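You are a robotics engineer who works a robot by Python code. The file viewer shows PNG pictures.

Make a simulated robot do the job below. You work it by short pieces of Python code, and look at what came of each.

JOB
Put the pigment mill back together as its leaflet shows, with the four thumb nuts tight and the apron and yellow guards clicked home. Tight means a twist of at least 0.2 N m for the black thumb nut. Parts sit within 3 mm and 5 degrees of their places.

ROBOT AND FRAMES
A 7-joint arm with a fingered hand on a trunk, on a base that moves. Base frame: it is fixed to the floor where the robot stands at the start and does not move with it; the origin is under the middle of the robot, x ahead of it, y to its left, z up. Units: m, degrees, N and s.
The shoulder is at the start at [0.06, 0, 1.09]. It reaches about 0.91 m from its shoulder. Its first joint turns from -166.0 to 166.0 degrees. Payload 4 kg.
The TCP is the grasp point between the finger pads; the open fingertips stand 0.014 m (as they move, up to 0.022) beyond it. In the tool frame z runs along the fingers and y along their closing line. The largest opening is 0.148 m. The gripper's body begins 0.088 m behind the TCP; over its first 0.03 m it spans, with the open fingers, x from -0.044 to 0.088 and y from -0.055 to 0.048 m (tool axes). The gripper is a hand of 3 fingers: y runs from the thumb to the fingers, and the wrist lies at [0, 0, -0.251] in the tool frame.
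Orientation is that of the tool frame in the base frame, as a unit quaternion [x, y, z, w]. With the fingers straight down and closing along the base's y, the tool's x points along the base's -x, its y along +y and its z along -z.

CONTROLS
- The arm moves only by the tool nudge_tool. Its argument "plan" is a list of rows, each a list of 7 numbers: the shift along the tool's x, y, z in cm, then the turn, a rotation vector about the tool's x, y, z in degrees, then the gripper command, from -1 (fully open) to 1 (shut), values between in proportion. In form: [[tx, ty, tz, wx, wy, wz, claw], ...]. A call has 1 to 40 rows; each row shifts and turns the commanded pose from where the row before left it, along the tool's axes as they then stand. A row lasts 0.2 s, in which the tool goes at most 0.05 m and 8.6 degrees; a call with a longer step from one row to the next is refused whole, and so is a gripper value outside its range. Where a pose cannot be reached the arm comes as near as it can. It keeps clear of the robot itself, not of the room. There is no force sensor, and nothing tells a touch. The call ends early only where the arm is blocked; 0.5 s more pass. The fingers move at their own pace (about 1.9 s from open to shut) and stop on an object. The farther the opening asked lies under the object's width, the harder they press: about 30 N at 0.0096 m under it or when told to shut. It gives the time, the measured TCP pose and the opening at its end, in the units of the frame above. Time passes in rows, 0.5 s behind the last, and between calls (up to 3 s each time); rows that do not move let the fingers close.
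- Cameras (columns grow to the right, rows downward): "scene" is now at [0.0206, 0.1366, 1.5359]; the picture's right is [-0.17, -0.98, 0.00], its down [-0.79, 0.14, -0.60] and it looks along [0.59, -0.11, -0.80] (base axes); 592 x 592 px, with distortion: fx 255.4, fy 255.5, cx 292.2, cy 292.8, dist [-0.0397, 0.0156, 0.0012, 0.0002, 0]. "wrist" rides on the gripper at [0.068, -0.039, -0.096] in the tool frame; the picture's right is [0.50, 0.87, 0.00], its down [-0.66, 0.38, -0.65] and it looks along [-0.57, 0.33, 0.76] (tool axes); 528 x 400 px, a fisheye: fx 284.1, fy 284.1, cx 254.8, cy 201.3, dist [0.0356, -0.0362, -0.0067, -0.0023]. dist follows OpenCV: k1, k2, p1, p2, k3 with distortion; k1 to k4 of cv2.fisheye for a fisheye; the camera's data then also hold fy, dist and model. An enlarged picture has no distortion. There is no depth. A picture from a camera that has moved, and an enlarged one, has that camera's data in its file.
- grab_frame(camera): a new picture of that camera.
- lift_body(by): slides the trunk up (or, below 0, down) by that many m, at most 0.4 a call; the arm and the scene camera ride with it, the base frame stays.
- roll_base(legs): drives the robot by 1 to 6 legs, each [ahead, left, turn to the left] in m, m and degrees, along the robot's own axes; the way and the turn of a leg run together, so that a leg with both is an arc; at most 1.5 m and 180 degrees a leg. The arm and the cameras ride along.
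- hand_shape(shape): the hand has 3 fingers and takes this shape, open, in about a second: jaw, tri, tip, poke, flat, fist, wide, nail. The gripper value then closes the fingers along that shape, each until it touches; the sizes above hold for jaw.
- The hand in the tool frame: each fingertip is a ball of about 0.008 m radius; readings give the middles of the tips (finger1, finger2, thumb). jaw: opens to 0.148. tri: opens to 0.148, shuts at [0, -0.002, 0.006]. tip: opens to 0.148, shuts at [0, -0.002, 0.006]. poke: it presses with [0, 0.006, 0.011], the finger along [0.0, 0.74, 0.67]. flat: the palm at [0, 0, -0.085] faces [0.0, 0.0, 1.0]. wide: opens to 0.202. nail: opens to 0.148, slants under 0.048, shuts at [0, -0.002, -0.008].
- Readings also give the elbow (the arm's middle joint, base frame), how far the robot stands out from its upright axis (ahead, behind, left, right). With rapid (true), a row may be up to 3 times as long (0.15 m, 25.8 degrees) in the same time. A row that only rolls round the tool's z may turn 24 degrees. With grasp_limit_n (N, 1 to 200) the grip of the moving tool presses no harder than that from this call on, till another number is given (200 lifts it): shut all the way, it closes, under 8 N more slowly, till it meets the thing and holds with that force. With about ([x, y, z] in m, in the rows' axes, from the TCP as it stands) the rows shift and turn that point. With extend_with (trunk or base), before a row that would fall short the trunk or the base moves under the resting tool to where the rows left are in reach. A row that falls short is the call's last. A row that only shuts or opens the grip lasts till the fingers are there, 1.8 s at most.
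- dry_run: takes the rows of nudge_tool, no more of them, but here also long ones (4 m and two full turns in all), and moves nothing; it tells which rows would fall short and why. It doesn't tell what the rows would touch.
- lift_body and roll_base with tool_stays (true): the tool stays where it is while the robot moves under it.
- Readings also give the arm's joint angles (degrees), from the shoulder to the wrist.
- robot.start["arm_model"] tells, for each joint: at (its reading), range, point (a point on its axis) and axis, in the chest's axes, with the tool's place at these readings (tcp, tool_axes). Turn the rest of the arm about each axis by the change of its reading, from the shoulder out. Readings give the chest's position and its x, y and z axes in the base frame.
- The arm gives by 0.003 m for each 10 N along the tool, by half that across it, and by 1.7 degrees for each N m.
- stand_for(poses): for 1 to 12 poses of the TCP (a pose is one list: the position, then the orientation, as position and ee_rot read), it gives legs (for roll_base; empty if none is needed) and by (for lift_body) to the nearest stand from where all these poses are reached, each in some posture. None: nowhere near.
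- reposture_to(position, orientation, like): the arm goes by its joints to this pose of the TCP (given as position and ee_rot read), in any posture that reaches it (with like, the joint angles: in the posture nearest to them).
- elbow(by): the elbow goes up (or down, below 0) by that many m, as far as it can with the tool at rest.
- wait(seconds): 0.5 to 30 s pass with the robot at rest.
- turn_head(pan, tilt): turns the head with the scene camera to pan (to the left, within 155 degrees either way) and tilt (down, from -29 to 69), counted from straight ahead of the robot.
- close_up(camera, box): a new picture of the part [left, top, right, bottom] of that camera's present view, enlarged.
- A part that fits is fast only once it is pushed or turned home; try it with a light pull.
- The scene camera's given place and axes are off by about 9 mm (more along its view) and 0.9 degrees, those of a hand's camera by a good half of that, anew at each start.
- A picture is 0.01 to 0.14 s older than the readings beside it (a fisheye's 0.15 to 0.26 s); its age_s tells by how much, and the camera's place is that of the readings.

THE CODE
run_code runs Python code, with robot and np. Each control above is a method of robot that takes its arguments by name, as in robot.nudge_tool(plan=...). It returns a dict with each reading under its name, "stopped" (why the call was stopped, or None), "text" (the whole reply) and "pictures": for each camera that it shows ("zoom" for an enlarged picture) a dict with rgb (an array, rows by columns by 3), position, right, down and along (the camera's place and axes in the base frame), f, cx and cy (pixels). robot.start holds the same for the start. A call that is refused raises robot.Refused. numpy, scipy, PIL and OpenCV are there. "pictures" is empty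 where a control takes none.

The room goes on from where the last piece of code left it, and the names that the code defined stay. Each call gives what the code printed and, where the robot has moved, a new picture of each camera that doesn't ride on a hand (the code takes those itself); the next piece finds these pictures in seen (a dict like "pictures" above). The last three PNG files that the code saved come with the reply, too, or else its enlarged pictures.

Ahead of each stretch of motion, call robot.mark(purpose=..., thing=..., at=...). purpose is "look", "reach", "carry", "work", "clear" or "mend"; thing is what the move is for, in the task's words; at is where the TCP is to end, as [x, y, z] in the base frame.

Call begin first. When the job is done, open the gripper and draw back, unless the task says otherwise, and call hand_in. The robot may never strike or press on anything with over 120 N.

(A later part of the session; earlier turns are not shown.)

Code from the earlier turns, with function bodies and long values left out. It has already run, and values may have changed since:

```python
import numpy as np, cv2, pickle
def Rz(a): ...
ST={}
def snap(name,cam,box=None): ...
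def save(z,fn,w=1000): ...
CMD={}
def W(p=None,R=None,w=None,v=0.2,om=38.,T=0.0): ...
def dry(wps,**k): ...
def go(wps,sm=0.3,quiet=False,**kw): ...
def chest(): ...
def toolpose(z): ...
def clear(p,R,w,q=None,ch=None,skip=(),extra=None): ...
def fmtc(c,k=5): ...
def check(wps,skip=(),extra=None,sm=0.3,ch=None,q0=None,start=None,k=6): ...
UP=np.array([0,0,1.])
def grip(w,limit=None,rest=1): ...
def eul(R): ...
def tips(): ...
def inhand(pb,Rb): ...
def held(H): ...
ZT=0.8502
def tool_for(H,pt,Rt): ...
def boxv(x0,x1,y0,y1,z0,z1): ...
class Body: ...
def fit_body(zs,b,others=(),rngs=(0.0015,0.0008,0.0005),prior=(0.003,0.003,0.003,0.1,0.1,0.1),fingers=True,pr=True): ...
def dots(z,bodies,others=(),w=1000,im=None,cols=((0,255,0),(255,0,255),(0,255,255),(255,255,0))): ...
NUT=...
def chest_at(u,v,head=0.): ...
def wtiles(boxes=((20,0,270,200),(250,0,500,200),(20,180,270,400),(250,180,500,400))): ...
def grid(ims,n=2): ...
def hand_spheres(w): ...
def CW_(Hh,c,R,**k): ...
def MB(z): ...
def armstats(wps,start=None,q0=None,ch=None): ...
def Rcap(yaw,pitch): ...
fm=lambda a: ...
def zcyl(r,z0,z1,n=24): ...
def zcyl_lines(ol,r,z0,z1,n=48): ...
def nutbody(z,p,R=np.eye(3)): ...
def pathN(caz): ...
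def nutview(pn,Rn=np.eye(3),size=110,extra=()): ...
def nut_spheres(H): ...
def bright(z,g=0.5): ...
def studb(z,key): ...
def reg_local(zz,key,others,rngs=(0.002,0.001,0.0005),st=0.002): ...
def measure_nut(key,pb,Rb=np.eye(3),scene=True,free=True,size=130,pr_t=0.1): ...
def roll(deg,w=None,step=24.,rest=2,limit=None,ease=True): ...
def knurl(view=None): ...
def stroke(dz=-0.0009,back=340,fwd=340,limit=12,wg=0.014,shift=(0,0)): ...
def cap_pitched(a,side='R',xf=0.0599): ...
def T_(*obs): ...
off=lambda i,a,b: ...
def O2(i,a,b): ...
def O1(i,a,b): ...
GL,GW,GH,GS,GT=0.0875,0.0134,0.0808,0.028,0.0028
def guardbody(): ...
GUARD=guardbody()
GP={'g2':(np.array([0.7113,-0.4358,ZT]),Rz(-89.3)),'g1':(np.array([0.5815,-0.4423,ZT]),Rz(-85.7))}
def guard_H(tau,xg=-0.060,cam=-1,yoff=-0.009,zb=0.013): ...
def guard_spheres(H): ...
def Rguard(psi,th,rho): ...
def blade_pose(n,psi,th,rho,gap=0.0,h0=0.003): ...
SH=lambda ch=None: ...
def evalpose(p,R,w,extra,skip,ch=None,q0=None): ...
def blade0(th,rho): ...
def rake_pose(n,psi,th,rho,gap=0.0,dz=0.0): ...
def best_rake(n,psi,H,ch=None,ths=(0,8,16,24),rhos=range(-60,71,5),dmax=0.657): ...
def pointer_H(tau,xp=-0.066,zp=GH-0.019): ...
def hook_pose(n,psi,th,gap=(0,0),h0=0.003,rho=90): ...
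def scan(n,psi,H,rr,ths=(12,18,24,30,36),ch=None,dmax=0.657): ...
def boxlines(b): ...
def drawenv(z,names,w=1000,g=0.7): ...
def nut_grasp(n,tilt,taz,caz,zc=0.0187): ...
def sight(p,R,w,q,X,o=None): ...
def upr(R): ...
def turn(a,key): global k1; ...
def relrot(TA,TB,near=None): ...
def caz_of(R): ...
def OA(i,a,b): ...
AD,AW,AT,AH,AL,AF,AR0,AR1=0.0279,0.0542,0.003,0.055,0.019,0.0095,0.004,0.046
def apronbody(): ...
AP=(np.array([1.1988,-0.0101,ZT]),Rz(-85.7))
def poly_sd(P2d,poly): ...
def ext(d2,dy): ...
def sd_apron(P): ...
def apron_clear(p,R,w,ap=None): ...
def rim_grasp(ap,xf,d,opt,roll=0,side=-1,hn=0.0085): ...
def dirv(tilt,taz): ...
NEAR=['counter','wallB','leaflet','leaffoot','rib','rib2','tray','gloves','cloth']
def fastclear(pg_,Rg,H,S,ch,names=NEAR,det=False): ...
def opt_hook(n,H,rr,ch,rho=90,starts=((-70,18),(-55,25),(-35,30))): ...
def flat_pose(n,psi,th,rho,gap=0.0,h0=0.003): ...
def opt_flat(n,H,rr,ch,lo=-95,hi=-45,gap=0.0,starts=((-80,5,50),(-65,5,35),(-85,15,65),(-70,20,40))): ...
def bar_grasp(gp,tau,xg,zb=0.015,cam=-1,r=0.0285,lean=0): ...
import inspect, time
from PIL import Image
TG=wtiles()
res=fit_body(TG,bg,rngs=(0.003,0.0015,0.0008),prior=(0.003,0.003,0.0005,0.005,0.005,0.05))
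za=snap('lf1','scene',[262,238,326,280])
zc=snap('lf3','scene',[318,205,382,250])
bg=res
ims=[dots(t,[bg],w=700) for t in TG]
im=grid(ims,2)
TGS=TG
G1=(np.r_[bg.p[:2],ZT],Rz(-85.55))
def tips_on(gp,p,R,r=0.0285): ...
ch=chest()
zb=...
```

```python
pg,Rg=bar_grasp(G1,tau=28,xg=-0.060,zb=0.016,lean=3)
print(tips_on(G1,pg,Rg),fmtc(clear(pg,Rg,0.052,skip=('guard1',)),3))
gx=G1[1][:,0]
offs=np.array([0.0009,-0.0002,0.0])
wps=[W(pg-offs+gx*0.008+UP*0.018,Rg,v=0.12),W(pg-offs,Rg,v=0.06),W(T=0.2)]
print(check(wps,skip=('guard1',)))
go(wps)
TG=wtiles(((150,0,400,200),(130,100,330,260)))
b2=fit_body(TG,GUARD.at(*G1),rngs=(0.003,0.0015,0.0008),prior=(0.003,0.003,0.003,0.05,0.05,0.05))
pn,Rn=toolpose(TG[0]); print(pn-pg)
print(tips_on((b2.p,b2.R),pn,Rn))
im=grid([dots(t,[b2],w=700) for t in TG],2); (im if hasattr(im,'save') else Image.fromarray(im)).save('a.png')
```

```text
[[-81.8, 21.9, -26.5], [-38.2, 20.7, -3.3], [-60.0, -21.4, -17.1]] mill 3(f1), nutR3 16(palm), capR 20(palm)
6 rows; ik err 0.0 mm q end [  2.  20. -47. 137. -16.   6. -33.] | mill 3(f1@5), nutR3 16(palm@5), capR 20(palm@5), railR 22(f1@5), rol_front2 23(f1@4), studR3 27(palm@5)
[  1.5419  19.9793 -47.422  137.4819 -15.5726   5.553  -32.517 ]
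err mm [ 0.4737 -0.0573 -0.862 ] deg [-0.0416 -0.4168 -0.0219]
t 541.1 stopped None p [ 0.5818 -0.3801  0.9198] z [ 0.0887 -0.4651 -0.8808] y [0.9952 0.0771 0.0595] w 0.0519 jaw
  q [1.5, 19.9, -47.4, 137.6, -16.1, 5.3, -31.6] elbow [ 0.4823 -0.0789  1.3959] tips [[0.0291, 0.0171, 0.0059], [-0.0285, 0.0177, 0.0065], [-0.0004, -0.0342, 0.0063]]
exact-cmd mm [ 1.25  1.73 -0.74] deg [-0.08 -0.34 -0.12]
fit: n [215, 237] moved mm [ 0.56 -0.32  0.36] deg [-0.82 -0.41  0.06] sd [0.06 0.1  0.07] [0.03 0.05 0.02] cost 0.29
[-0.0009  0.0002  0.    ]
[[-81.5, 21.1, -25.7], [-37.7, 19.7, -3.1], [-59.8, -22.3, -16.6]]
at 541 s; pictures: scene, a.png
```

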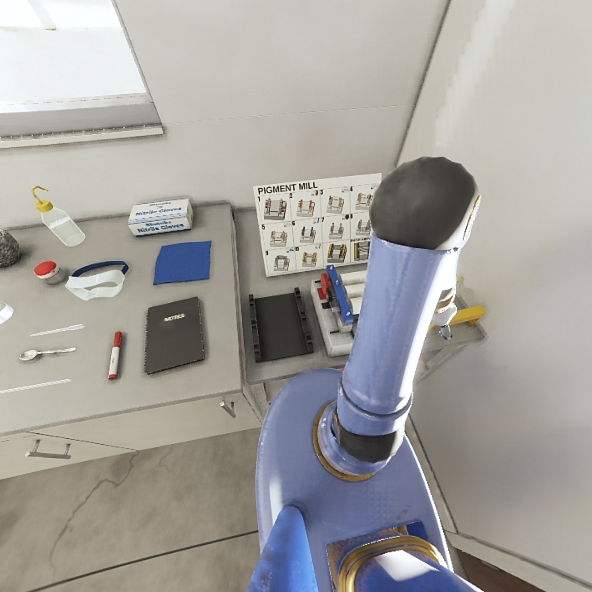

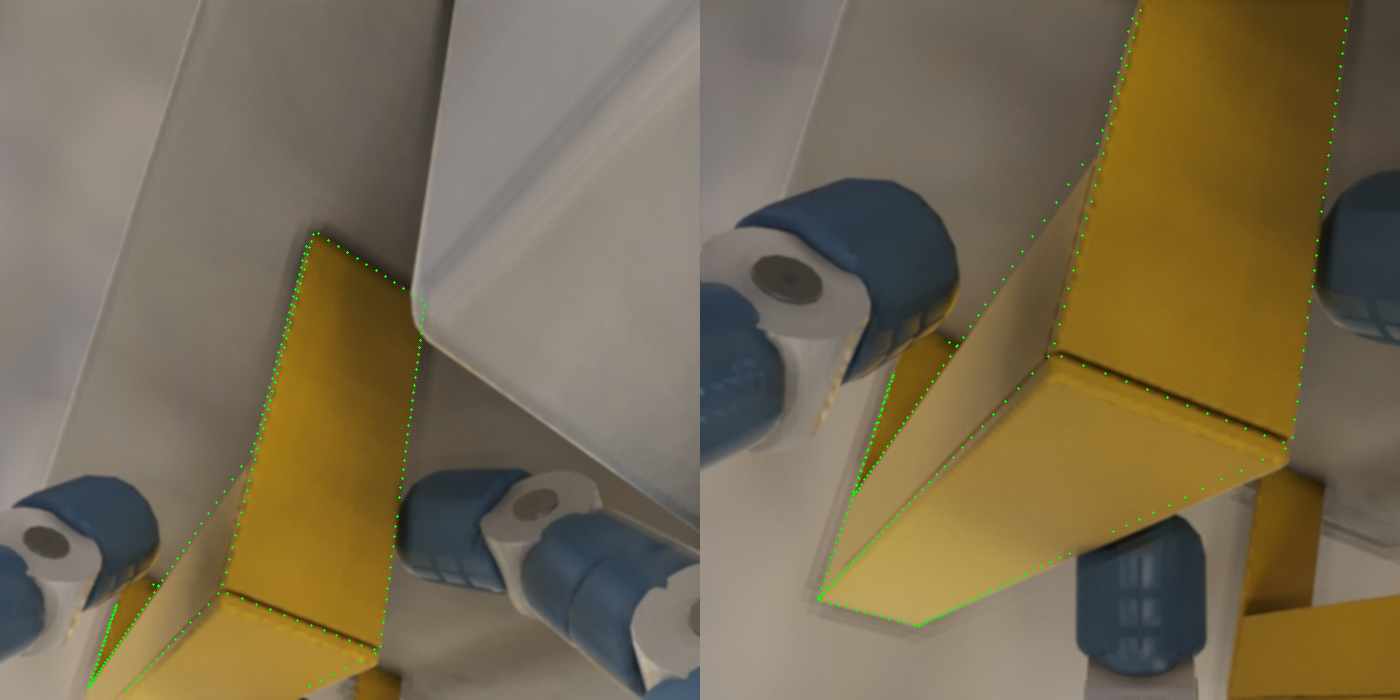

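```python
b3=fit_body(TGS,GUARD.at(*GP['g2']),rngs=(0.003,0.0015,0.0008),prior=(0.003,0.003,0.001,0.01,0.01,0.05))
T2=wtiles(((270,170,400,300),(200,110,300,210)))
b4=fit_body(T2[:1],b3,rngs=(0.002,0.0008),prior=(0.002,0.002,0.002,0.01,0.01,0.02))
im=grid([dots(TGS[1],[b3],w=1600).crop((100,1000,900,1600)) if hasattr(dots(TGS[1],[b3],w=100),'crop') else dots(TGS[1],[b3],w=1600)[800:1600,100:900], dots(T2[0],[b4],w=800)],2); (im if hasattr(im,'save') else Image.fromarray(im)).save('a.png')
im=dots(T2[1],[b2],w=1000); (im if hasattr(im,'save') else Image.fromarray(im)).save('b.png')
```

```text
fit: n [191, 82] moved mm [-1.08 -1.36  0.63] deg [-0.05  0.19 -0.14] sd [0.49 0.19 0.26] [0.1  0.35 0.14] cost 0.18
exact-cmd mm [ 1.25  1.73 -0.74] deg [-0.08 -0.34 -0.12]
fit: n [185] moved mm [ 1.24 -0.44  0.66] deg [-0.14 -0.05 -0.49] sd [0.4  0.53 0.09] [0.1  0.12 0.35] cost 0.22
at 541 s; pictures: a.png, b.png
```

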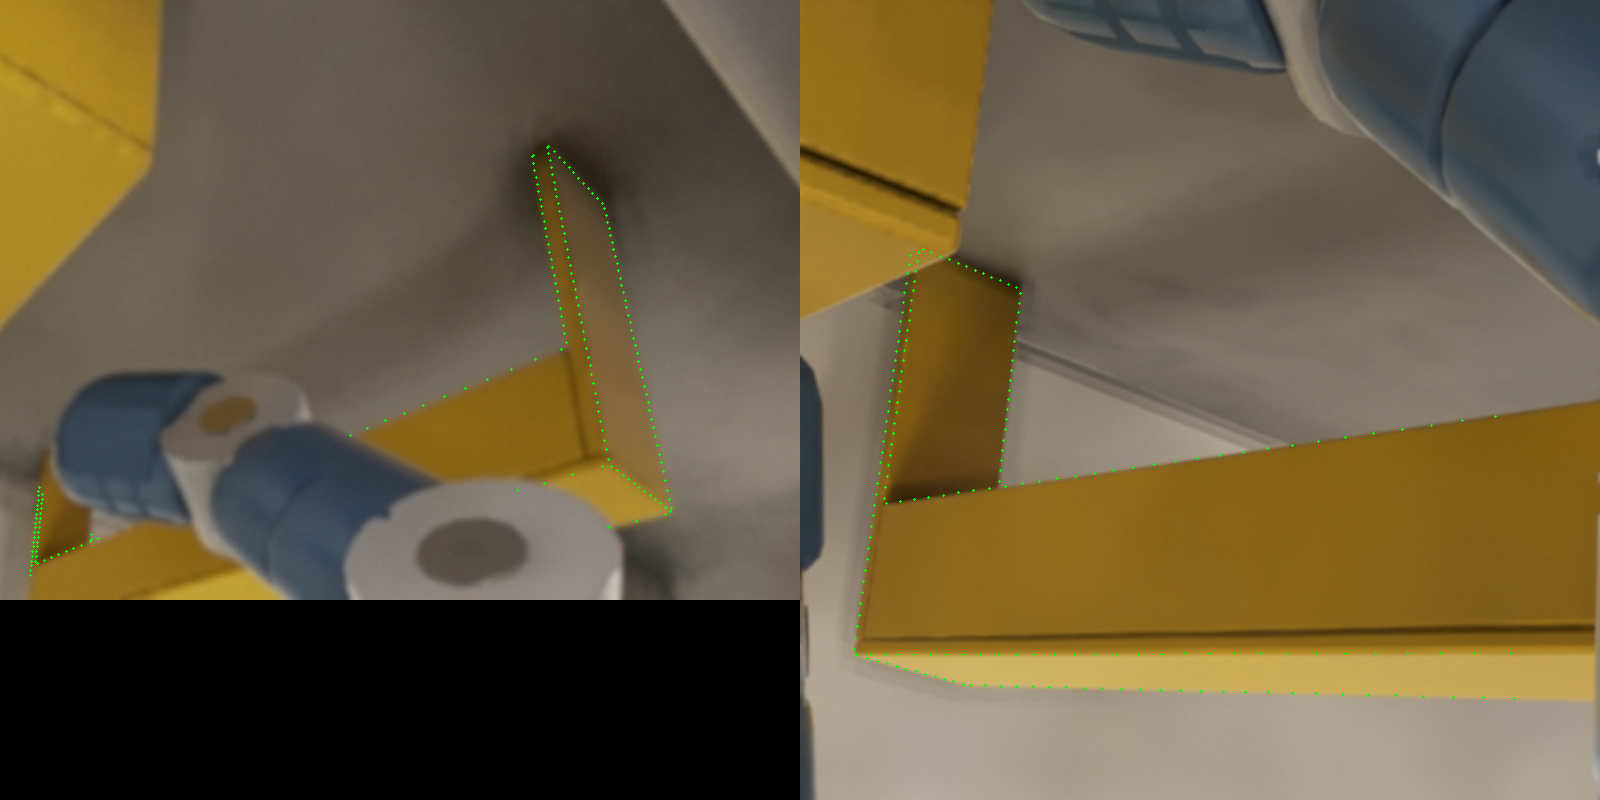

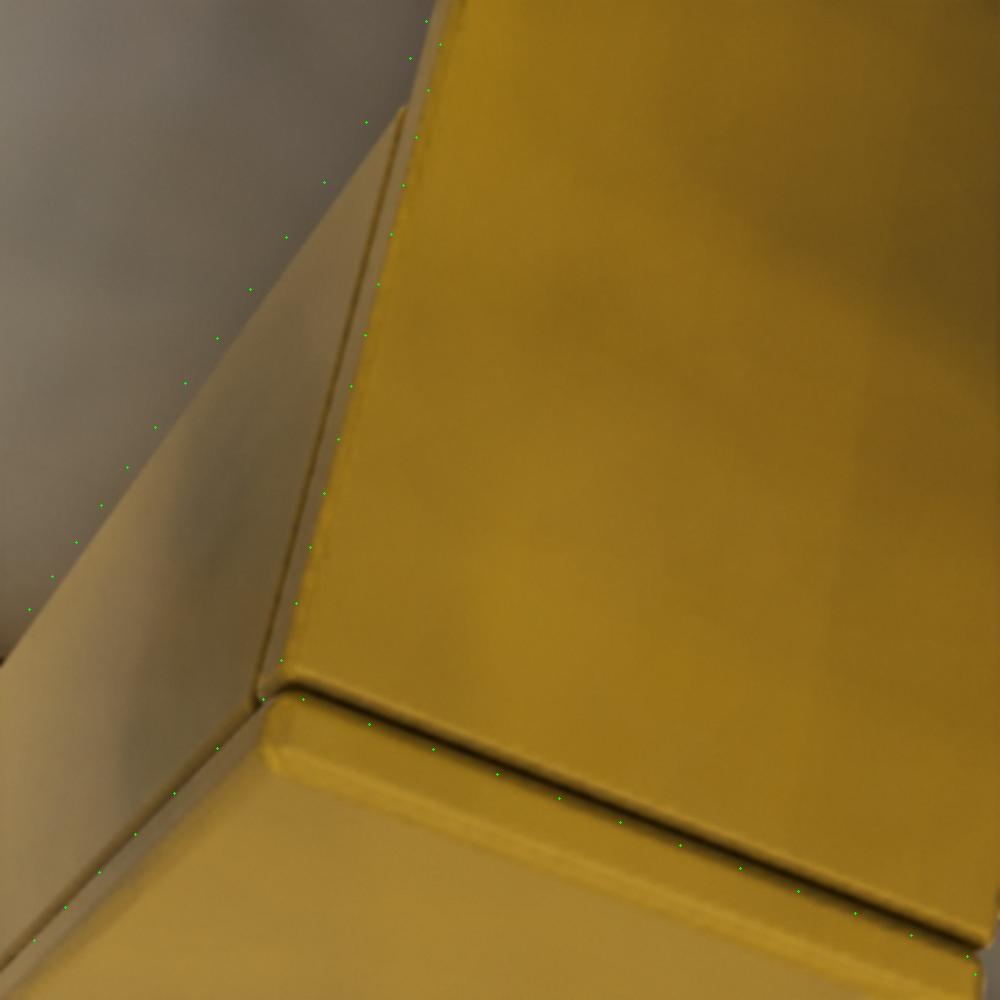

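```python
TG=TG+[T2[1]]
b5=fit_body(TG,GUARD.at(b2.p+UP*0.0018,Rz(-85.55)),rngs=(0.0008,0.0006,0.0005),prior=(0.002,0.002,0.002,0.02,0.02,0.02))
print(b5.p,eul(b5.R),tips_on((b5.p,b5.R),pn,Rn))
im=grid([dots(t,[b5],w=660) for t in TG],3); (im if hasattr(im,'save') else Image.fromarray(im)).save('a.png')
```

```text
fit: n [192, 239, 45] moved mm [-0.34  0.82 -0.85] deg [ 0.14 -0.06  0.04] sd [0.06 0.12 0.08] [0.04 0.06 0.02] cost 0.28
[ 0.5805 -0.4429  0.8515] [  0.07   0.13 -85.51] [[-81.6, 21.0, -27.9], [-38.2, 19.6, -4.6], [-60.0, -22.4, -18.7]]
at 541 s; pictures: a.png
```

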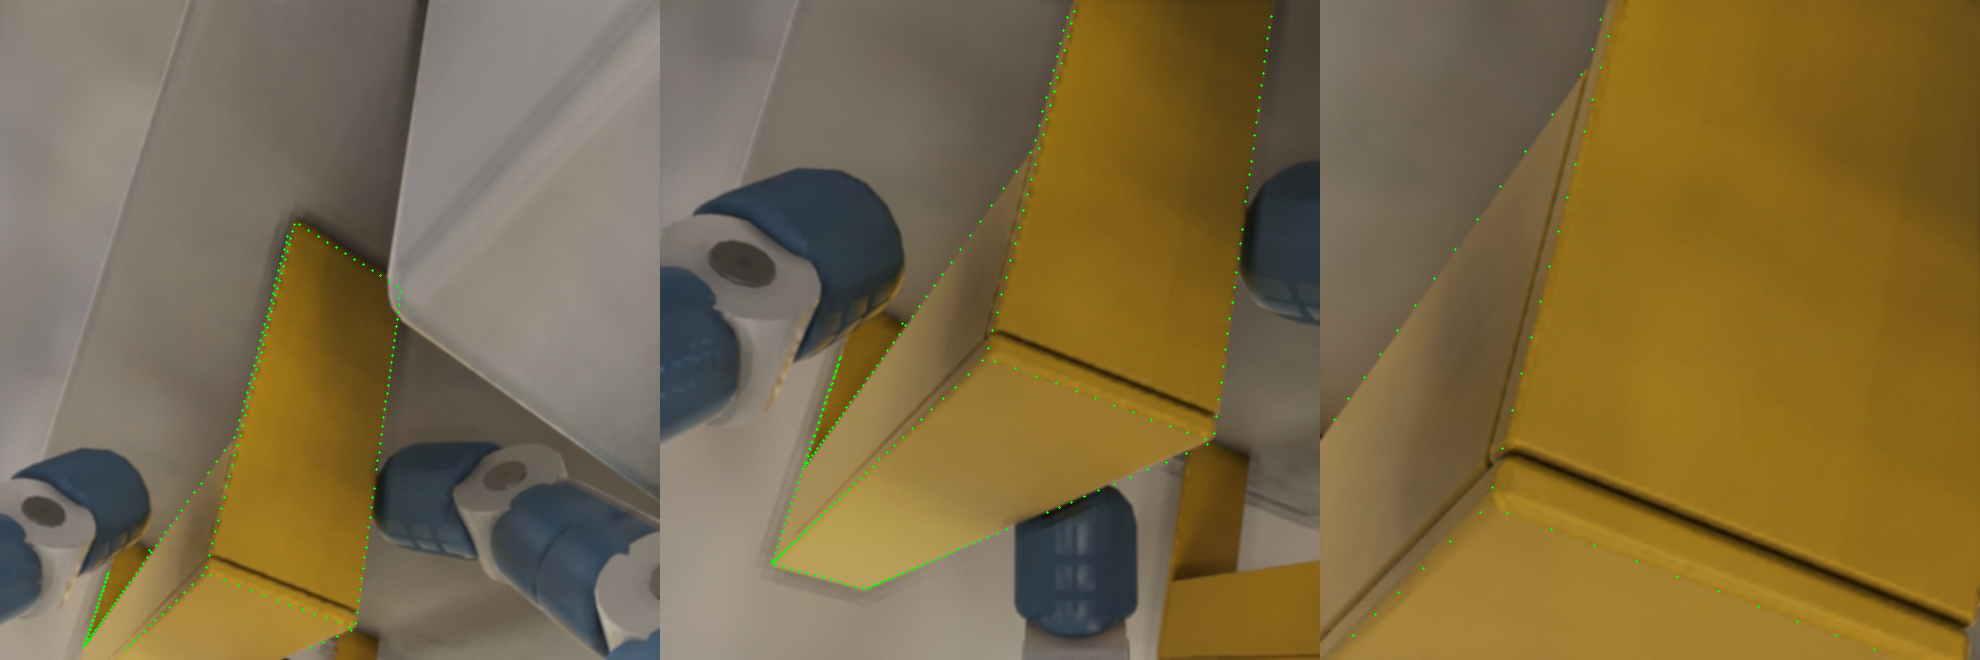

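```python
pc=CMD['p']+UP*0.0016+G1[1][:,1]*0.0008+G1[1][:,0]*0.001
go([W(pc,CMD['R'],w=0.046,T=0.2)],quiet=True)
grip(0.028,18,rest=2)
TG=wtiles(((150,0,400,200),(130,100,330,260)))
b6=fit_body(TG,b5,rngs=(0.002,0.001,0.0005),prior=(0.003,0.003,0.003,0.05,0.05,0.05))
pn,Rn=toolpose(TG[0])
def tipsG(b):
    pn,Rn=CMD['p'],CMD['R']; T=np.array(tips()); X=(pn+T@Rn.T-b.p)@b.R; X[:,2]-=GH; return (X*1000).round(1).tolist()
print(tips()); print(b6.p,eul(b6.R),tipsG(b6))
im=grid([dots(t,[b6],w=800) for t in TG],2); (im if hasattr(im,'save') else Image.fromarray(im)).save('a.png')
```

```text
err mm [ 1.2894  2.1664 -1.162 ] deg [-0.0292 -0.2995 -0.2159]
t 543.6 width 0.0342 r [0.0146 0.0144 0.0257] z [0.002  0.0009 0.0052] None
exact-cmd mm [ 2.17  2.27 -0.44] deg [-0.1  -0.29 -0.2 ]
fit: n [129, 141] moved mm [5.39 0.44 1.72] deg [-0.23 -4.73  1.12] sd [0.09 0.14 0.09] [0.05 0.08 0.03] cost 0.44
w 0.0342 r [0.0146 0.0144 0.0257] z [0.002  0.0009 0.0052]
None
w 0.0342 r [0.0146 0.0144 0.0257] z [0.002  0.0009 0.0052]
Traceback (most recent call last):
  File "code337", line 10, in <module>
    print(tips()); print(b6.p,eul(b6.R),tipsG(b6))
                                        ~~~~~^^^^
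  File "code337", line 9, in tipsG
    pn,Rn=CMD['p'],CMD['R']; T=np.array(tips()); X=(pn+T@Rn.T-b.p)@b.R; X[:,2]-=GH; return (X*1000).round(1).tolist()
                                                       ~^~~~~
ValueError: matmul: Input operand 0 does not have enough dimensions (has 0, gufunc core with signature (n?,k),(k,m?)->(n?,m?) requires 1)
at 544 s; pictures: scene, 1498_zoom.png, 1499_zoom.png
```

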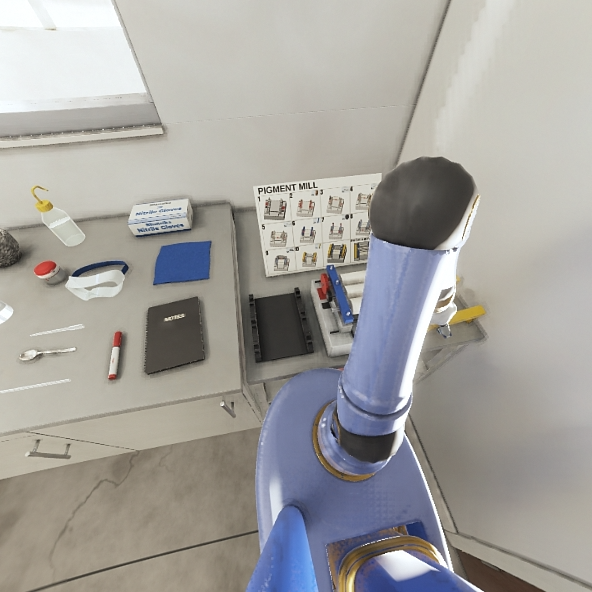

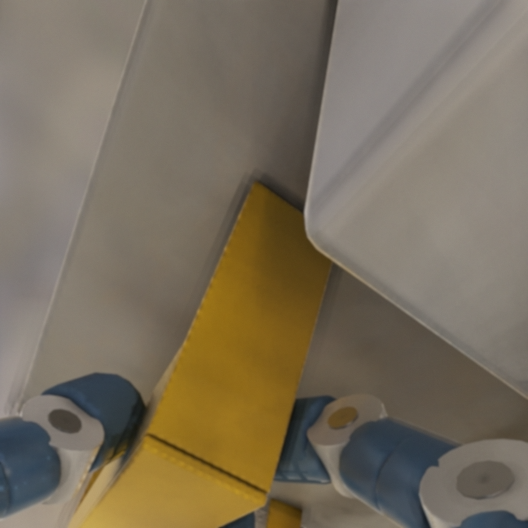

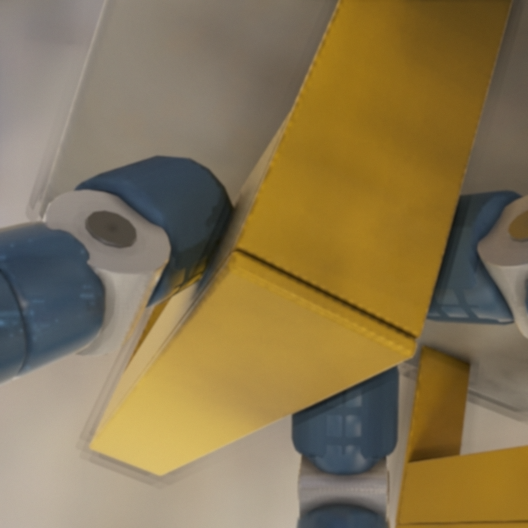

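```python
print(ST['fingertips'])
def tipsT():
    f=ST['fingertips']
    T=np.array(list(f.values())) if isinstance(f,dict) else np.array(f)
    return T
print(tipsT())
b6=fit_body(TG,b6,rngs=(0.004,0.003,0.002,0.001,0.0005),prior=(0.005,0.005,0.005,0.1,0.1,0.1))
print(b6.p,eul(b6.R))
im=grid([dots(t,[b6],w=800) for t in TG],2); (im if hasattr(im,'save') else Image.fromarray(im)).save('a.png')
```

```text
[[0.0095, 0.0111, 0.002], [-0.009, 0.0113, 0.0009], [-0.0003, -0.0257, 0.0052]]
[[ 0.0095  0.0111  0.002 ]
 [-0.009   0.0113  0.0009]
 [-0.0003 -0.0257  0.0052]]
fit: n [170, 187] moved mm [ 1.82 -0.18 -0.02] deg [-0.   -1.89  0.05] sd [0.07 0.11 0.07] [0.03 0.06 0.02] cost 0.29
[ 0.5877 -0.4427  0.8532] [  6.64  -0.7  -84.37]
at 544 s; pictures: a.png
```

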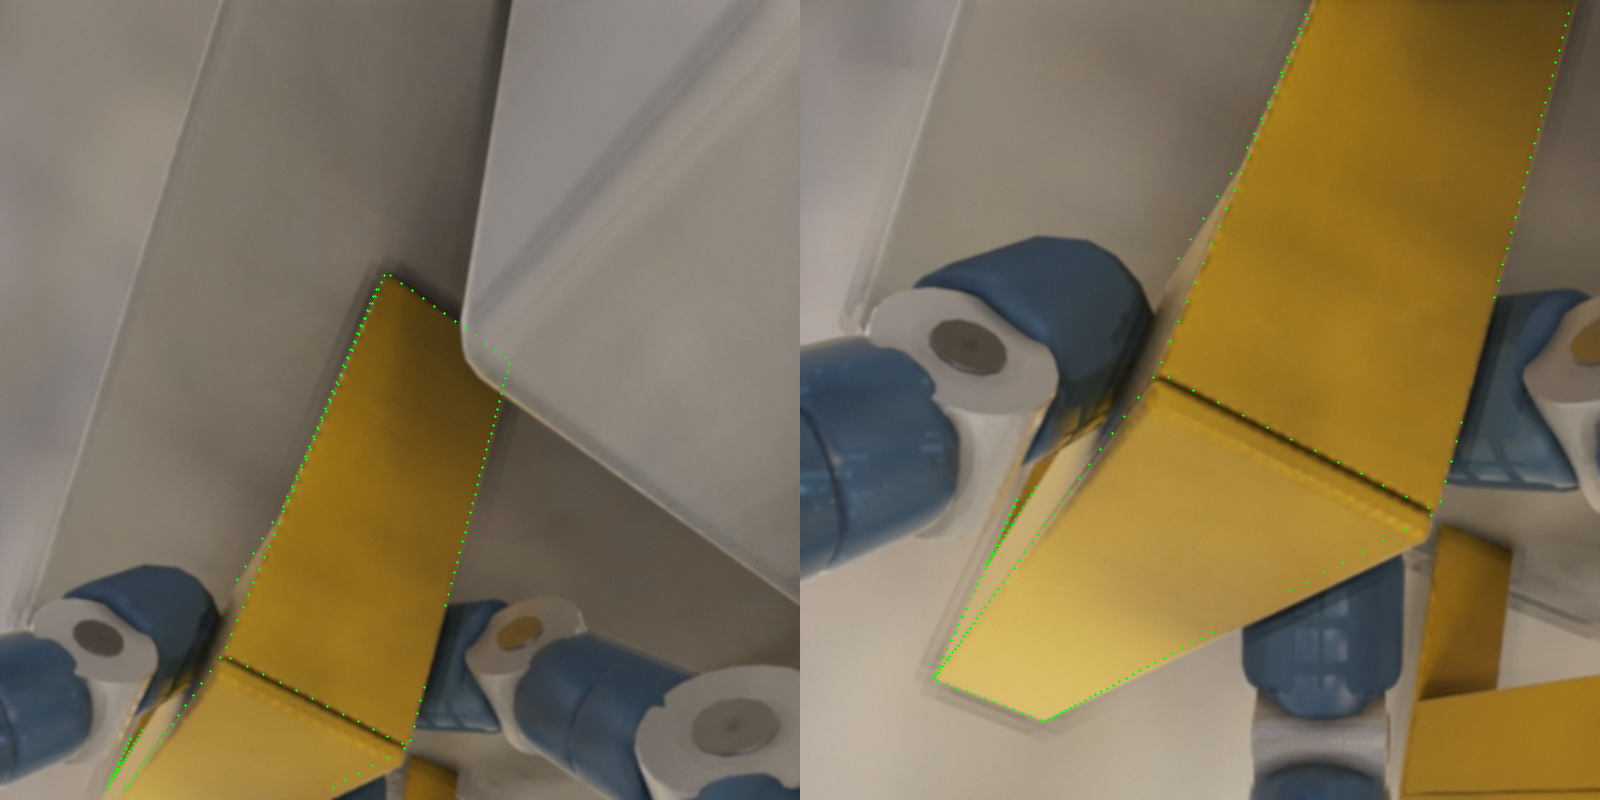

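```python
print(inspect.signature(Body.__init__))
for a in 'EPST':
    v=getattr(GUARD,a); print(a,type(v),getattr(v,'shape',None) or len(v))
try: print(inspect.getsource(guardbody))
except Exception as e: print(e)
import dis
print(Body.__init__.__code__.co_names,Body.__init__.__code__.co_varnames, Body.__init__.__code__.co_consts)
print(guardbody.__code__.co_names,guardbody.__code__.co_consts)
print(len(GUARD.lines()),[np.shape(l) for l in GUARD.lines()][:30])
```

```text
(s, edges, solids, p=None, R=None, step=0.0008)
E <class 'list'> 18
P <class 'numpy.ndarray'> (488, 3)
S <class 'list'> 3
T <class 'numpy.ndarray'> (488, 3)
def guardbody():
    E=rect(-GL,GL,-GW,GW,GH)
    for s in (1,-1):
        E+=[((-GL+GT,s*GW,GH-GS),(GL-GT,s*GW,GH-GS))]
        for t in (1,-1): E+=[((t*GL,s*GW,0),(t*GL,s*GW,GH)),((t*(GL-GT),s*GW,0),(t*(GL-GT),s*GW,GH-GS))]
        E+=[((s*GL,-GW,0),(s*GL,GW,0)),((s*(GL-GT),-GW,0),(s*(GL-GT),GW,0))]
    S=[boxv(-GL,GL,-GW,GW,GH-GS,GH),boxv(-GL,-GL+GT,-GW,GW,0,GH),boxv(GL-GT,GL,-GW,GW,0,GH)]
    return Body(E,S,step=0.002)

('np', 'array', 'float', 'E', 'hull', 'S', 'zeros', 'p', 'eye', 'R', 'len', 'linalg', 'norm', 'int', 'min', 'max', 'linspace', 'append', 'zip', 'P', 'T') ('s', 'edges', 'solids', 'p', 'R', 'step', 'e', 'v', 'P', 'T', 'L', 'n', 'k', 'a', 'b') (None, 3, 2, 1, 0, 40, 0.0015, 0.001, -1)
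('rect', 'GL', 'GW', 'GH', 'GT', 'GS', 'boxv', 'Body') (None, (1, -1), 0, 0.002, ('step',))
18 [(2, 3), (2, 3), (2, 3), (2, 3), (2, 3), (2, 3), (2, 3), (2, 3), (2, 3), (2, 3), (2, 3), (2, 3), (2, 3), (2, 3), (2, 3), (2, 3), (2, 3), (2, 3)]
at 544 s; pictures: none, as the robot has not moved
```

```python
def guardbody2(sz=0.0030):
    E=[((-GL,s*GW,GH-0.0003),(GL,s*GW,GH-0.0003)) for s in (1,-1)]+[((t*GL,-GW,GH-sz),(t*GL,GW,GH-sz)) for t in (1,-1)]+[((GL,-GW,GH-0.0003),(GL,GW,GH-0.0003))]
    for s in (1,-1):
        E+=[((-GL+GT,s*GW,GH-GS),(GL-GT,s*GW,GH-GS))]
        for t in (1,-1): E+=[((t*GL,s*GW,0),(t*GL,s*GW,GH)),((t*(GL-GT),s*GW,0),(t*(GL-GT),s*GW,GH-GS))]
        E+=[((s*GL,-GW,0),(s*GL,GW,0)),((s*(GL-GT),-GW,0),(s*(GL-GT),GW,0))]
    S=[boxv(-GL,GL,-GW,GW,GH-GS,GH),boxv(-GL,-GL+GT,-GW,GW,0,GH),boxv(GL-GT,GL,-GW,GW,0,GH)]
    return Body(E,S,step=0.002)
GUARD=guardbody2()
b7=fit_body(TG,GUARD.at(b6.p+b6.R[:,2]*0.0025,b6.R),rngs=(0.0015,0.001,0.0005),prior=(0.003,0.003,0.003,0.05,0.05,0.05))
def tipsG(b):
    X=(CMD['p']+tipsT()@CMD['R'].T-b.p)@b.R; X[:,2]-=GH; return (X*1000).round(1).tolist()
print(b7.p,eul(b7.R),tipsG(b7))
im=grid([dots(t,[b7],w=800) for t in TG],2); (im if hasattr(im,'save') else Image.fromarray(im)).save('a.png')
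HG=inhand(b7.p,b7.R); print(HG)
for k in ('1','2'):
    n=np.r_[NUT[k][:2],ZT]
    print('    nut',k,opt_flat(n,HG,0.034,chest(),lo=-105))
```

```text
fit: n [165, 207] moved mm [-0.11  0.72 -1.08] deg [0.85 0.17 0.06] sd [0.07 0.11 0.06] [0.03 0.05 0.02] cost 0.22
[ 0.5873 -0.4419  0.8546] [  6.55   0.17 -84.32] [[-68.5, 19.5, -20.8], [-52.8, 19.9, -11.1], [-59.2, -17.4, -16.7]]
(array([-0.0223, -0.0032,  0.0884]), array([[-0.8809, -0.0105, -0.4733],
       [ 0.0213,  0.9979, -0.0619],
       [ 0.4729, -0.0646, -0.8787]]))
    nut 1 (array([-82.,  -1.,  66.]), {'tab': (7, ''), 'leaflet': (7, 'fore'), 'reach': (7, ''), 'counter': (24, 'hand')})
    nut 2 (array([-70.,  25.,  24.]), {'leaflet': (-32, 'hand'), 'reach': (-31, ''), 'rib': (4, 'hand'), 'rib2': (18, 'hand')})
at 544 s; pictures: a.png
```

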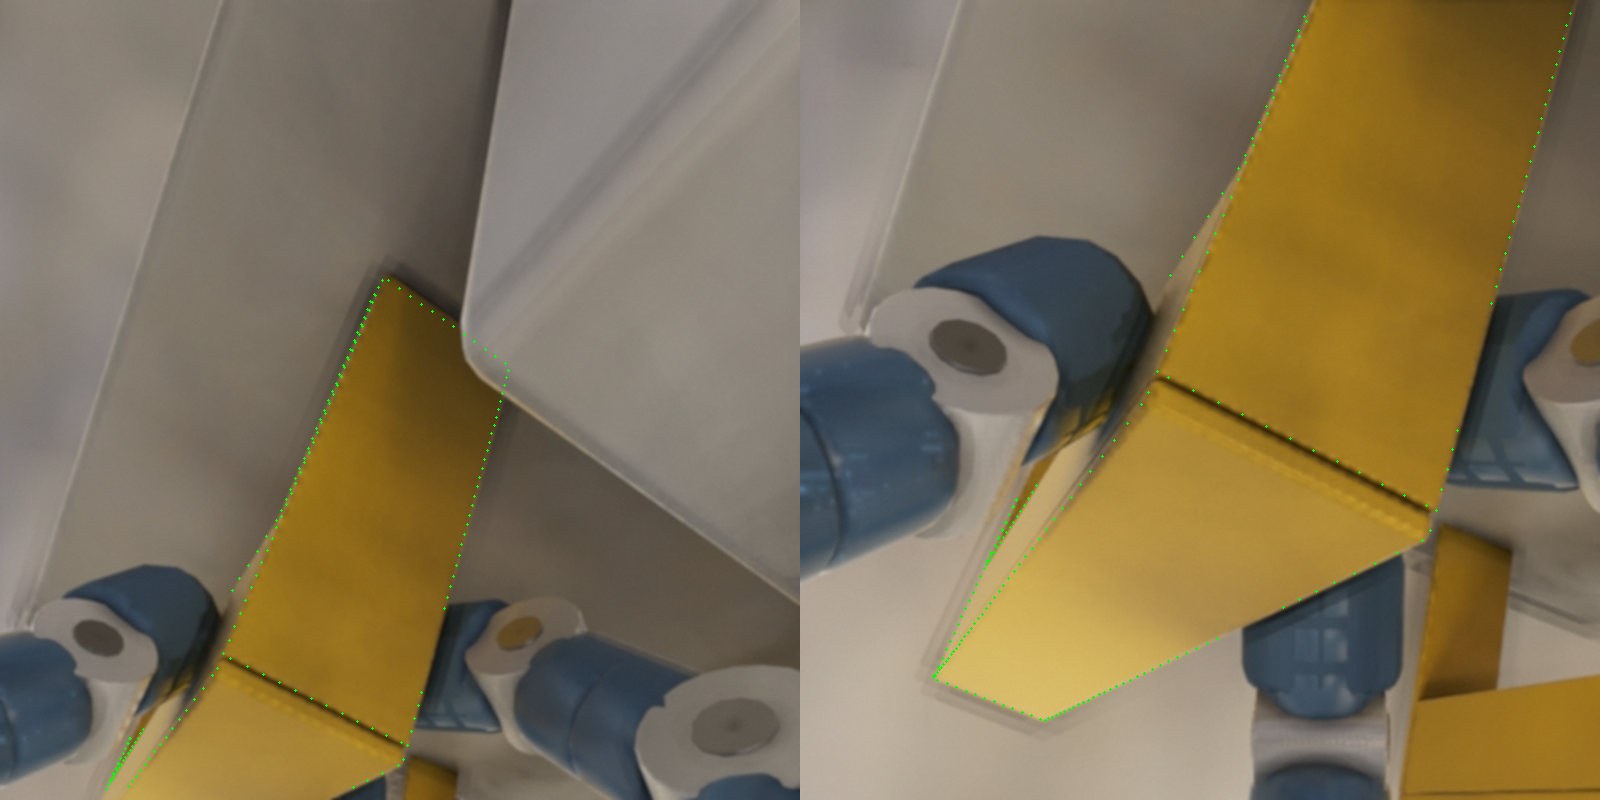

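```python
def gsurf(step=0.004):
    P=[]
    def face(o,a,b):
        o,a,b=map(np.array,(o,a,b)); na=max(2,int(np.linalg.norm(a)/step)+1); nb=max(2,int(np.linalg.norm(b)/step)+1)
        for i in np.linspace(0,1,na):
            for j in np.linspace(0,1,nb): P.append(o+i*a+j*b)
    for s in (1,-1):
        face((-GL,s*GW,GH-GS),(2*GL,0,0),(0,0,GS)); face((s*GL,-GW,0),(0,2*GW,0),(0,0,GH)); face((s*(GL-GT),-GW,0),(0,2*GW,0),(0,0,GH-GS))
    face((-GL,-GW,GH),(2*GL,0,0),(0,2*GW,0))
    return np.array(P)
GS_=gsurf(); BL=(GS_[:,0]>GL-GT-1e-6)&(GS_[:,2]<GH-GS-1e-6)
print(len(GS_),BL.sum(),AP, sd_apron(np.array([[0,0,0.06],[0.04,0,0.04],[0.0279,0,0.06],[0.0279,0.0527,0.07],[0.02,0,0.02]])))
print(NEAR)
def push_pose(ap,psi,th,rho,h0,dy,gap=0.0,hz=0.045):
    R=Rguard(0,th,rho); cs=np.array([(x,s*GW,0) for s in(1,-1) for x in (GL,GL-GT)])@R.T; z0=ZT+h0-cs[:,2].min()
    Pq=np.array([(GL-GT,-GW,0),(GL-GT,GW,0),(GL-GT,GW,GH-GS),(GL-GT,-GW,GH-GS)])@R.T; hh=ZT+hz-z0; X=[]
    for a,b_ in zip(Pq,np.roll(Pq,-1,0)):
        if (a[2]-hh)*(b_[2]-hh)<0: X.append(a+(b_-a)*(hh-a[2])/(b_[2]-a[2]))
    c=np.mean(X,0) if X else Pq.mean(0); wd=np.linalg.norm(X[0]-X[1]) if X else 0
    D=Rz(psi); e=ap[0]+ap[1]@np.array([AD+gap,dy,0])
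    return np.r_[e[:2],0]+D@np.array([-c[0],-c[1],z0]),D@R,wd
SHD=hand_spheres(0.034)[0]
def gap_ap(pg_,Rg,ap,mask=None):
    P=pg_+(GS_ if mask is None else GS_[mask])@Rg.T
    return sd_apron((P-ap[0])@ap[1]).min()
def hand_ap(pg_,Rg,ap,H):
    p,R=tool_for(H,pg_,Rg); P=p+SHD[:,:3]@R.T
    return (sd_apron((P-ap[0])@ap[1])-SHD[:,3]).min()
ch=chest()
for th in (4,12):
  for rho in (40,45,50,55,60):
    for h0 in (0.018,0.026):
        pg_,Rg,wd=push_pose(AP,-85.7,th,rho,h0,0,gap=0.008)
        print(th,rho,h0,'wd',round(wd*1000),'beam',round(1000*gap_ap(pg_,Rg,AP,~BL)),'hand',round(1000*hand_ap(pg_,Rg,AP,HG)),fastclear(pg_,Rg,HG,SHD,ch,det=True))
```

```text
1502 189 (array([ 1.1988, -0.0101,  0.8502]), array([[ 0.075 ,  0.9972,  0.    ],
       [-0.9972,  0.075 , -0.    ],
       [-0.    ,  0.    ,  1.    ]])) [ 0.028   0.0121  0.014   0.015  -0.0079]
['counter', 'wallB', 'leaflet', 'leaffoot', 'rib', 'rib2', 'tray', 'gloves', 'cloth']
4 40 0.018 wd 35 beam 13 hand 89 {'reach': (-141, ''), 'counter': (54, 'hand'), 'leaflet': (63, 'hand'), 'wallB': (65, 'guard')}
4 40 0.026 wd 35 beam 20 hand 92 {'reach': (-129, ''), 'counter': (55, 'guard'), 'leaflet': (58, 'hand'), 'wallB': (72, 'guard')}
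4 45 0.018 wd 38 beam 10 hand 87 {'reach': (-106, ''), 'counter': (45, 'hand'), 'leaflet': (60, 'hand'), 'tab': (62, '')}
4 45 0.026 wd 38 beam 16 hand 90 {'reach': (-91, ''), 'counter': (53, 'hand'), 'leaflet': (56, 'hand'), 'tab': (70, '')}
4 50 0.018 wd 42 beam 7 hand 85 {'reach': (-75, ''), 'counter': (36, 'hand'), 'tab': (58, ''), 'leaflet': (59, 'hand')}
4 50 0.026 wd 38 beam 13 hand 88 {'reach': (-60, ''), 'counter': (44, 'hand'), 'leaflet': (55, 'hand'), 'cloth': (64, 'hand')}
4 55 0.018 wd 47 beam 3 hand 83 {'reach': (-48, ''), 'counter': (27, 'hand'), 'tab': (52, ''), 'cloth': (53, 'hand')}
4 55 0.026 wd 40 beam 10 hand 86 {'reach': (-32, ''), 'counter': (35, 'hand'), 'leaflet': (54, 'hand'), 'cloth': (57, 'hand')}
4 60 0.018 wd 53 beam 0 hand 81 {'reach': (-27, ''), 'counter': (17, 'hand'), 'tab': (46, ''), 'cloth': (47, 'hand')}
4 60 0.026 wd 44 beam 7 hand 83 {'reach': (-10, ''), 'counter': (25, 'hand'), 'cloth': (50, 'hand'), 'tab': (54, '')}
12 40 0.018 wd 35 beam 14 hand 97 {'reach': (-130, ''), 'leaflet': (34, 'hand'), 'counter': (54, 'guard'), 'wallB': (65, 'guard')}
12 40 0.026 wd 35 beam 21 hand 101 {'reach': (-117, ''), 'leaflet': (30, 'hand'), 'counter': (58, 'guard'), 'wallB': (72, 'guard')}
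12 45 0.018 wd 38 beam 11 hand 95 {'reach': (-94, ''), 'leaflet': (30, 'hand'), 'counter': (54, 'guard'), 'wallB': (63, 'guard')}
12 45 0.026 wd 38 beam 17 hand 99 {'reach': (-79, ''), 'leaflet': (25, 'hand'), 'counter': (57, 'guard'), 'wallB': (71, 'guard')}
12 50 0.018 wd 42 beam 8 hand 93 {'reach': (-62, ''), 'leaflet': (31, 'hand'), 'counter': (54, 'guard'), 'wallB': (62, 'guard')}
12 50 0.026 wd 38 beam 15 hand 96 {'reach': (-46, ''), 'leaflet': (26, 'hand'), 'counter': (57, 'guard'), 'wallB': (70, 'guard')}
12 55 0.018 wd 47 beam 4 hand 91 {'reach': (-35, ''), 'leaflet': (32, 'hand'), 'counter': (53, 'guard'), 'wallB': (60, 'guard')}
12 55 0.026 wd 40 beam 11 hand 94 {'reach': (-18, ''), 'leaflet': (28, 'hand'), 'counter': (57, 'guard'), 'wallB': (68, 'guard')}
12 60 0.018 wd 52 beam 1 hand 89 {'reach': (-12, ''), 'leaflet': (35, 'hand'), 'counter': (52, 'hand'), 'wallB': (58, 'guard')}
12 60 0.026 wd 43 beam 8 hand 92 {'reach': (5, ''), 'leaflet': (31, 'hand'), 'counter': (57, 'guard'), 'wallB': (66, 'guard')}
at 544 s; pictures: none, as the robot has not moved
```

```python
ST0=((-82,0,62),(-100,12,64),(-92,8,66),(-75,5,55))
for name,c in (('here',chest()),('left',chest_at(0.286,0.0))):
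    print(name,SH(c))
    for k in ('1','2'):
        n=np.r_[NUT[k][:2],ZT]
        x,dd=opt_flat(n,HG,0.034,c,lo=-105,gap=0.005,starts=ST0); print('  nut',k,x,dd)
        p,R=tool_for(HG,*flat_pose(n,*x,gap=0.005)); print('     tcp',p.round(3),'wrist',(p-0.251*R[:,2]).round(3),np.linalg.norm(p-0.251*R[:,2]-SH(c)).round(4))
    for psi in (-86,-80,-74):
      for th,rho,h0 in ((8,55,0.026),(12,55,0.026),(8,60,0.027),(12,60,0.027)):
        pg_,Rg,wd=push_pose(AP,psi,th,rho,h0,0,gap=0.010)
        print('  ap',psi,th,rho,h0,'wd',round(wd*1000),'beam',round(1000*gap_ap(pg_,Rg,AP,~BL)),fastclear(pg_,Rg,HG,SHD,c,det=True))
```

```text
here [ 0.3445 -0.0507  1.0914]
  nut 1 [-82.  -3.  64.] {'reach': (5, ''), 'leaflet': (5, 'fore'), 'tab': (5, ''), 'wallB': (30, 'guard')}
     tcp [1.18  0.031 0.895] wrist [0.973 0.127 1.   ] 0.6597
  nut 2 [-104.   12.   70.] {'leaffoot': (23, 'guard'), 'reach': (24, ''), 'leaflet': (24, 'hand'), 'counter': (25, 'hand')}
     tcp [1.122 0.032 0.927] wrist [0.95  0.175 1.04 ] 0.6479
  ap -86 8 55 0.026 wd 40 beam 11 {'reach': (-27, ''), 'leaflet': (41, 'hand'), 'counter': (53, 'hand'), 'wallB': (68, 'guard')}
  ap -86 12 55 0.026 wd 40 beam 12 {'reach': (-20, ''), 'leaflet': (27, 'hand'), 'counter': (59, 'guard'), 'wallB': (68, 'guard')}
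  ap -86 8 60 0.027 wd 41 beam 8 {'reach': (-3, ''), 'leaflet': (42, 'hand'), 'counter': (44, 'hand'), 'tab': (65, '')}
  ap -86 12 60 0.027 wd 41 beam 9 {'reach': (4, ''), 'leaflet': (30, 'hand'), 'counter': (59, 'guard'), 'wallB': (66, 'guard')}
  ap -80 8 55 0.026 wd 40 beam 11 {'leaflet': (18, 'hand'), 'reach': (31, ''), 'counter': (53, 'hand'), 'wallB': (68, 'guard')}
  ap -80 12 55 0.026 wd 40 beam 12 {'leaflet': (6, 'hand'), 'reach': (34, ''), 'counter': (60, 'guard'), 'wallB': (68, 'guard')}
  ap -80 8 60 0.027 wd 41 beam 8 {'leaflet': (18, 'hand'), 'counter': (44, 'hand'), 'reach': (56, ''), 'leaffoot': (63, 'hand')}
  ap -80 12 60 0.027 wd 41 beam 9 {'leaflet': (6, 'hand'), 'reach': (59, ''), 'counter': (60, 'guard'), 'wallB': (66, 'guard')}
  ap -74 8 55 0.026 wd 40 beam 10 {'leaflet': (-5, 'hand'), 'counter': (55, 'hand'), 'rib': (58, 'hand'), 'leaffoot': (67, 'hand')}
  ap -74 12 55 0.026 wd 40 beam 12 {'leaflet': (-17, 'hand'), 'rib': (52, 'hand'), 'counter': (64, 'guard'), 'wallB': (68, 'guard')}
  ap -74 8 60 0.027 wd 41 beam 8 {'leaflet': (-6, 'hand'), 'counter': (46, 'hand'), 'rib': (55, 'hand'), 'leaffoot': (60, 'hand')}
  ap -74 12 60 0.027 wd 41 beam 9 {'leaflet': (-17, 'hand'), 'rib': (49, 'hand'), 'counter': (63, 'guard'), 'rib2': (66, 'hand')}
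left [0.346  0.     1.0902]
  nut 1 [-85.   1.  66.] {'reach': (11, ''), 'leaflet': (11, 'fore'), 'tab': (11, ''), 'counter': (23, 'hand')}
     tcp [1.186 0.031 0.903] wrist [0.982 0.131 1.01 ] 0.6541
  nut 2 [-104.    8.   61.] {'reach': (25, ''), 'counter': (25, 'hand'), 'leaffoot': (26, 'guard'), 'leaflet': (28, 'hand')}
     tcp [1.123 0.034 0.925] wrist [0.968 0.177 1.062] 0.647
  ap -86 8 55 0.026 wd 40 beam 11 {'reach': (7, ''), 'leaflet': (41, 'hand'), 'counter': (53, 'hand'), 'wallB': (68, 'guard')}
  ap -86 12 55 0.026 wd 40 beam 12 {'reach': (11, ''), 'leaflet': (27, 'hand'), 'counter': (59, 'guard'), 'wallB': (68, 'guard')}
  ap -86 8 60 0.027 wd 41 beam 8 {'reach': (31, ''), 'leaflet': (42, 'hand'), 'counter': (44, 'hand'), 'tab': (65, '')}
  ap -86 12 60 0.027 wd 41 beam 9 {'leaflet': (30, 'hand'), 'reach': (36, ''), 'counter': (59, 'guard'), 'wallB': (66, 'guard')}
  ap -80 8 55 0.026 wd 40 beam 11 {'leaflet': (18, 'hand'), 'counter': (53, 'hand'), 'reach': (62, ''), 'wallB': (68, 'guard')}
  ap -80 12 55 0.026 wd 40 beam 12 {'leaflet': (6, 'hand'), 'counter': (60, 'guard'), 'reach': (62, ''), 'wallB': (68, 'guard')}
  ap -80 8 60 0.027 wd 41 beam 8 {'leaflet': (18, 'hand'), 'counter': (44, 'hand'), 'leaffoot': (63, 'hand'), 'tab': (65, '')}
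  ap -80 12 60 0.027 wd 41 beam 9 {'leaflet': (6, 'hand'), 'counter': (60, 'guard'), 'wallB': (66, 'guard'), 'rib': (69, 'hand')}
  ap -74 8 55 0.026 wd 40 beam 10 {'leaflet': (-5, 'hand'), 'counter': (55, 'hand'), 'rib': (58, 'hand'), 'leaffoot': (67, 'hand')}
  ap -74 12 55 0.026 wd 40 beam 12 {'leaflet': (-17, 'hand'), 'rib': (52, 'hand'), 'counter': (64, 'guard'), 'wallB': (68, 'guard')}
  ap -74 8 60 0.027 wd 41 beam 8 {'leaflet': (-6, 'hand'), 'counter': (46, 'hand'), 'rib': (55, 'hand'), 'leaffoot': (60, 'hand')}
  ap -74 12 60 0.027 wd 41 beam 9 {'leaflet': (-17, 'hand'), 'rib': (49, 'hand'), 'counter': (63, 'guard'), 'rib2': (66, 'hand')}
at 544 s; pictures: none, as the robot has not moved
```

```python
def GW_(c,psi,th,rho,**k): return CW_(HG,c,Rguard(psi,th,rho),**k)
pA,RA,wd=push_pose(AP,-83,7,60,0.027,0,gap=0.010)
print(pA,fastclear(pA,RA,HG,SHD,chest(),det=True),gap_ap(pA,RA,AP,~BL),gap_ap(pA,RA,AP,BL))
pE=pA+np.array([-0.012,0.075,0.055])
g0,Rg0=held(HG); print(g0,eul(Rg0))
wps=[CW_(HG,g0+np.array([0,0.003,0.05]),Rg0,v=0.15),
     GW_((0.61,-0.385,1.045),-85,3,12,v=0.24),
     GW_((0.74,-0.02,1.07),-85,7,30,v=0.25),
     GW_((0.90,0.20,1.02),-84,8,50,v=0.25),
     GW_((1.10,0.205,0.975),-83,7,58,v=0.18),
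     CW_(HG,pE,RA,v=0.12),W(T=0.5)]
print(fm(armstats(wps)))
GSP=guard_spheres(HG)
print(check(wps,skip=('guard1',),extra=GSP,k=9))
print(check(wps,skip=('guard1','table','mill'),extra=GSP,k=9))
print(dry(wps))
```

```text
[1.2081 0.0384 0.8994] {'reach': (25, ''), 'leaflet': (33, 'hand'), 'counter': (40, 'hand'), 'tab': (63, '')} 0.007852311294838479 0.007350312413496957
[ 0.5873 -0.4419  0.8546] [  6.55   0.17 -84.32]
{'n': 33.0, 'err': 0.003, 'elv': -0.131, 'elz': 1.116, 'q2': -25.335, 'q4': 137.184, 'rate': 17.928, 'travel': 746.573, 'qend': array([-26.,  79.,   1.,  15., -51.,  54.,  58.]), 'el': array([0.65, 0.1 , 1.12])}
33 rows; ik err 2.7 mm q end [-26.  79.   1.  15. -51.  54.  58.] | table 2(held@0), mill 9(f1@0), nutR3 16(palm@0), capR 22(palm@0), rol_front2 23(f1@2), leaflet 23(held@22), railR 25(f1@0), wallR 26(held@0), studR3 28(palm@0)
[-25.7458  78.6856   1.0039  14.5996 -51.4361  53.9641  57.6991]
33 rows; ik err 2.7 mm q end [-26.  79.   1.  15. -51.  54.  58.] | nutR3 16(palm@0), capR 22(palm@0), rol_front2 23(f1@2), leaflet 23(held@22), railR 25(f1@0), wallR 26(held@0), studR3 28(palm@0), rol_front1 29(f1@2), apronH 39(held@31)
[-25.7458  78.6856   1.0039  14.5996 -51.4361  53.9641  57.6991]
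33 rows: would fall short: row 30 (row 30: the arm is stretched; short by 0.008 m and 0.0 degrees; no clear posture reaches the last pose from here; it does with the base 0.1 m ahead and 0.0 to the left; it does with the tool turned by [17.0, 2.0, 25.0] degrees about the base axes; with extend_with the robot looks for a place from which the rows are in reach)
fingertips at the last pose, as now bent (base frame): [[1.092, 0.395, 1.01], [1.089, 0.377, 1.013], [1.072, 0.383, 0.979]]
None
at 544 s; pictures: scene
```

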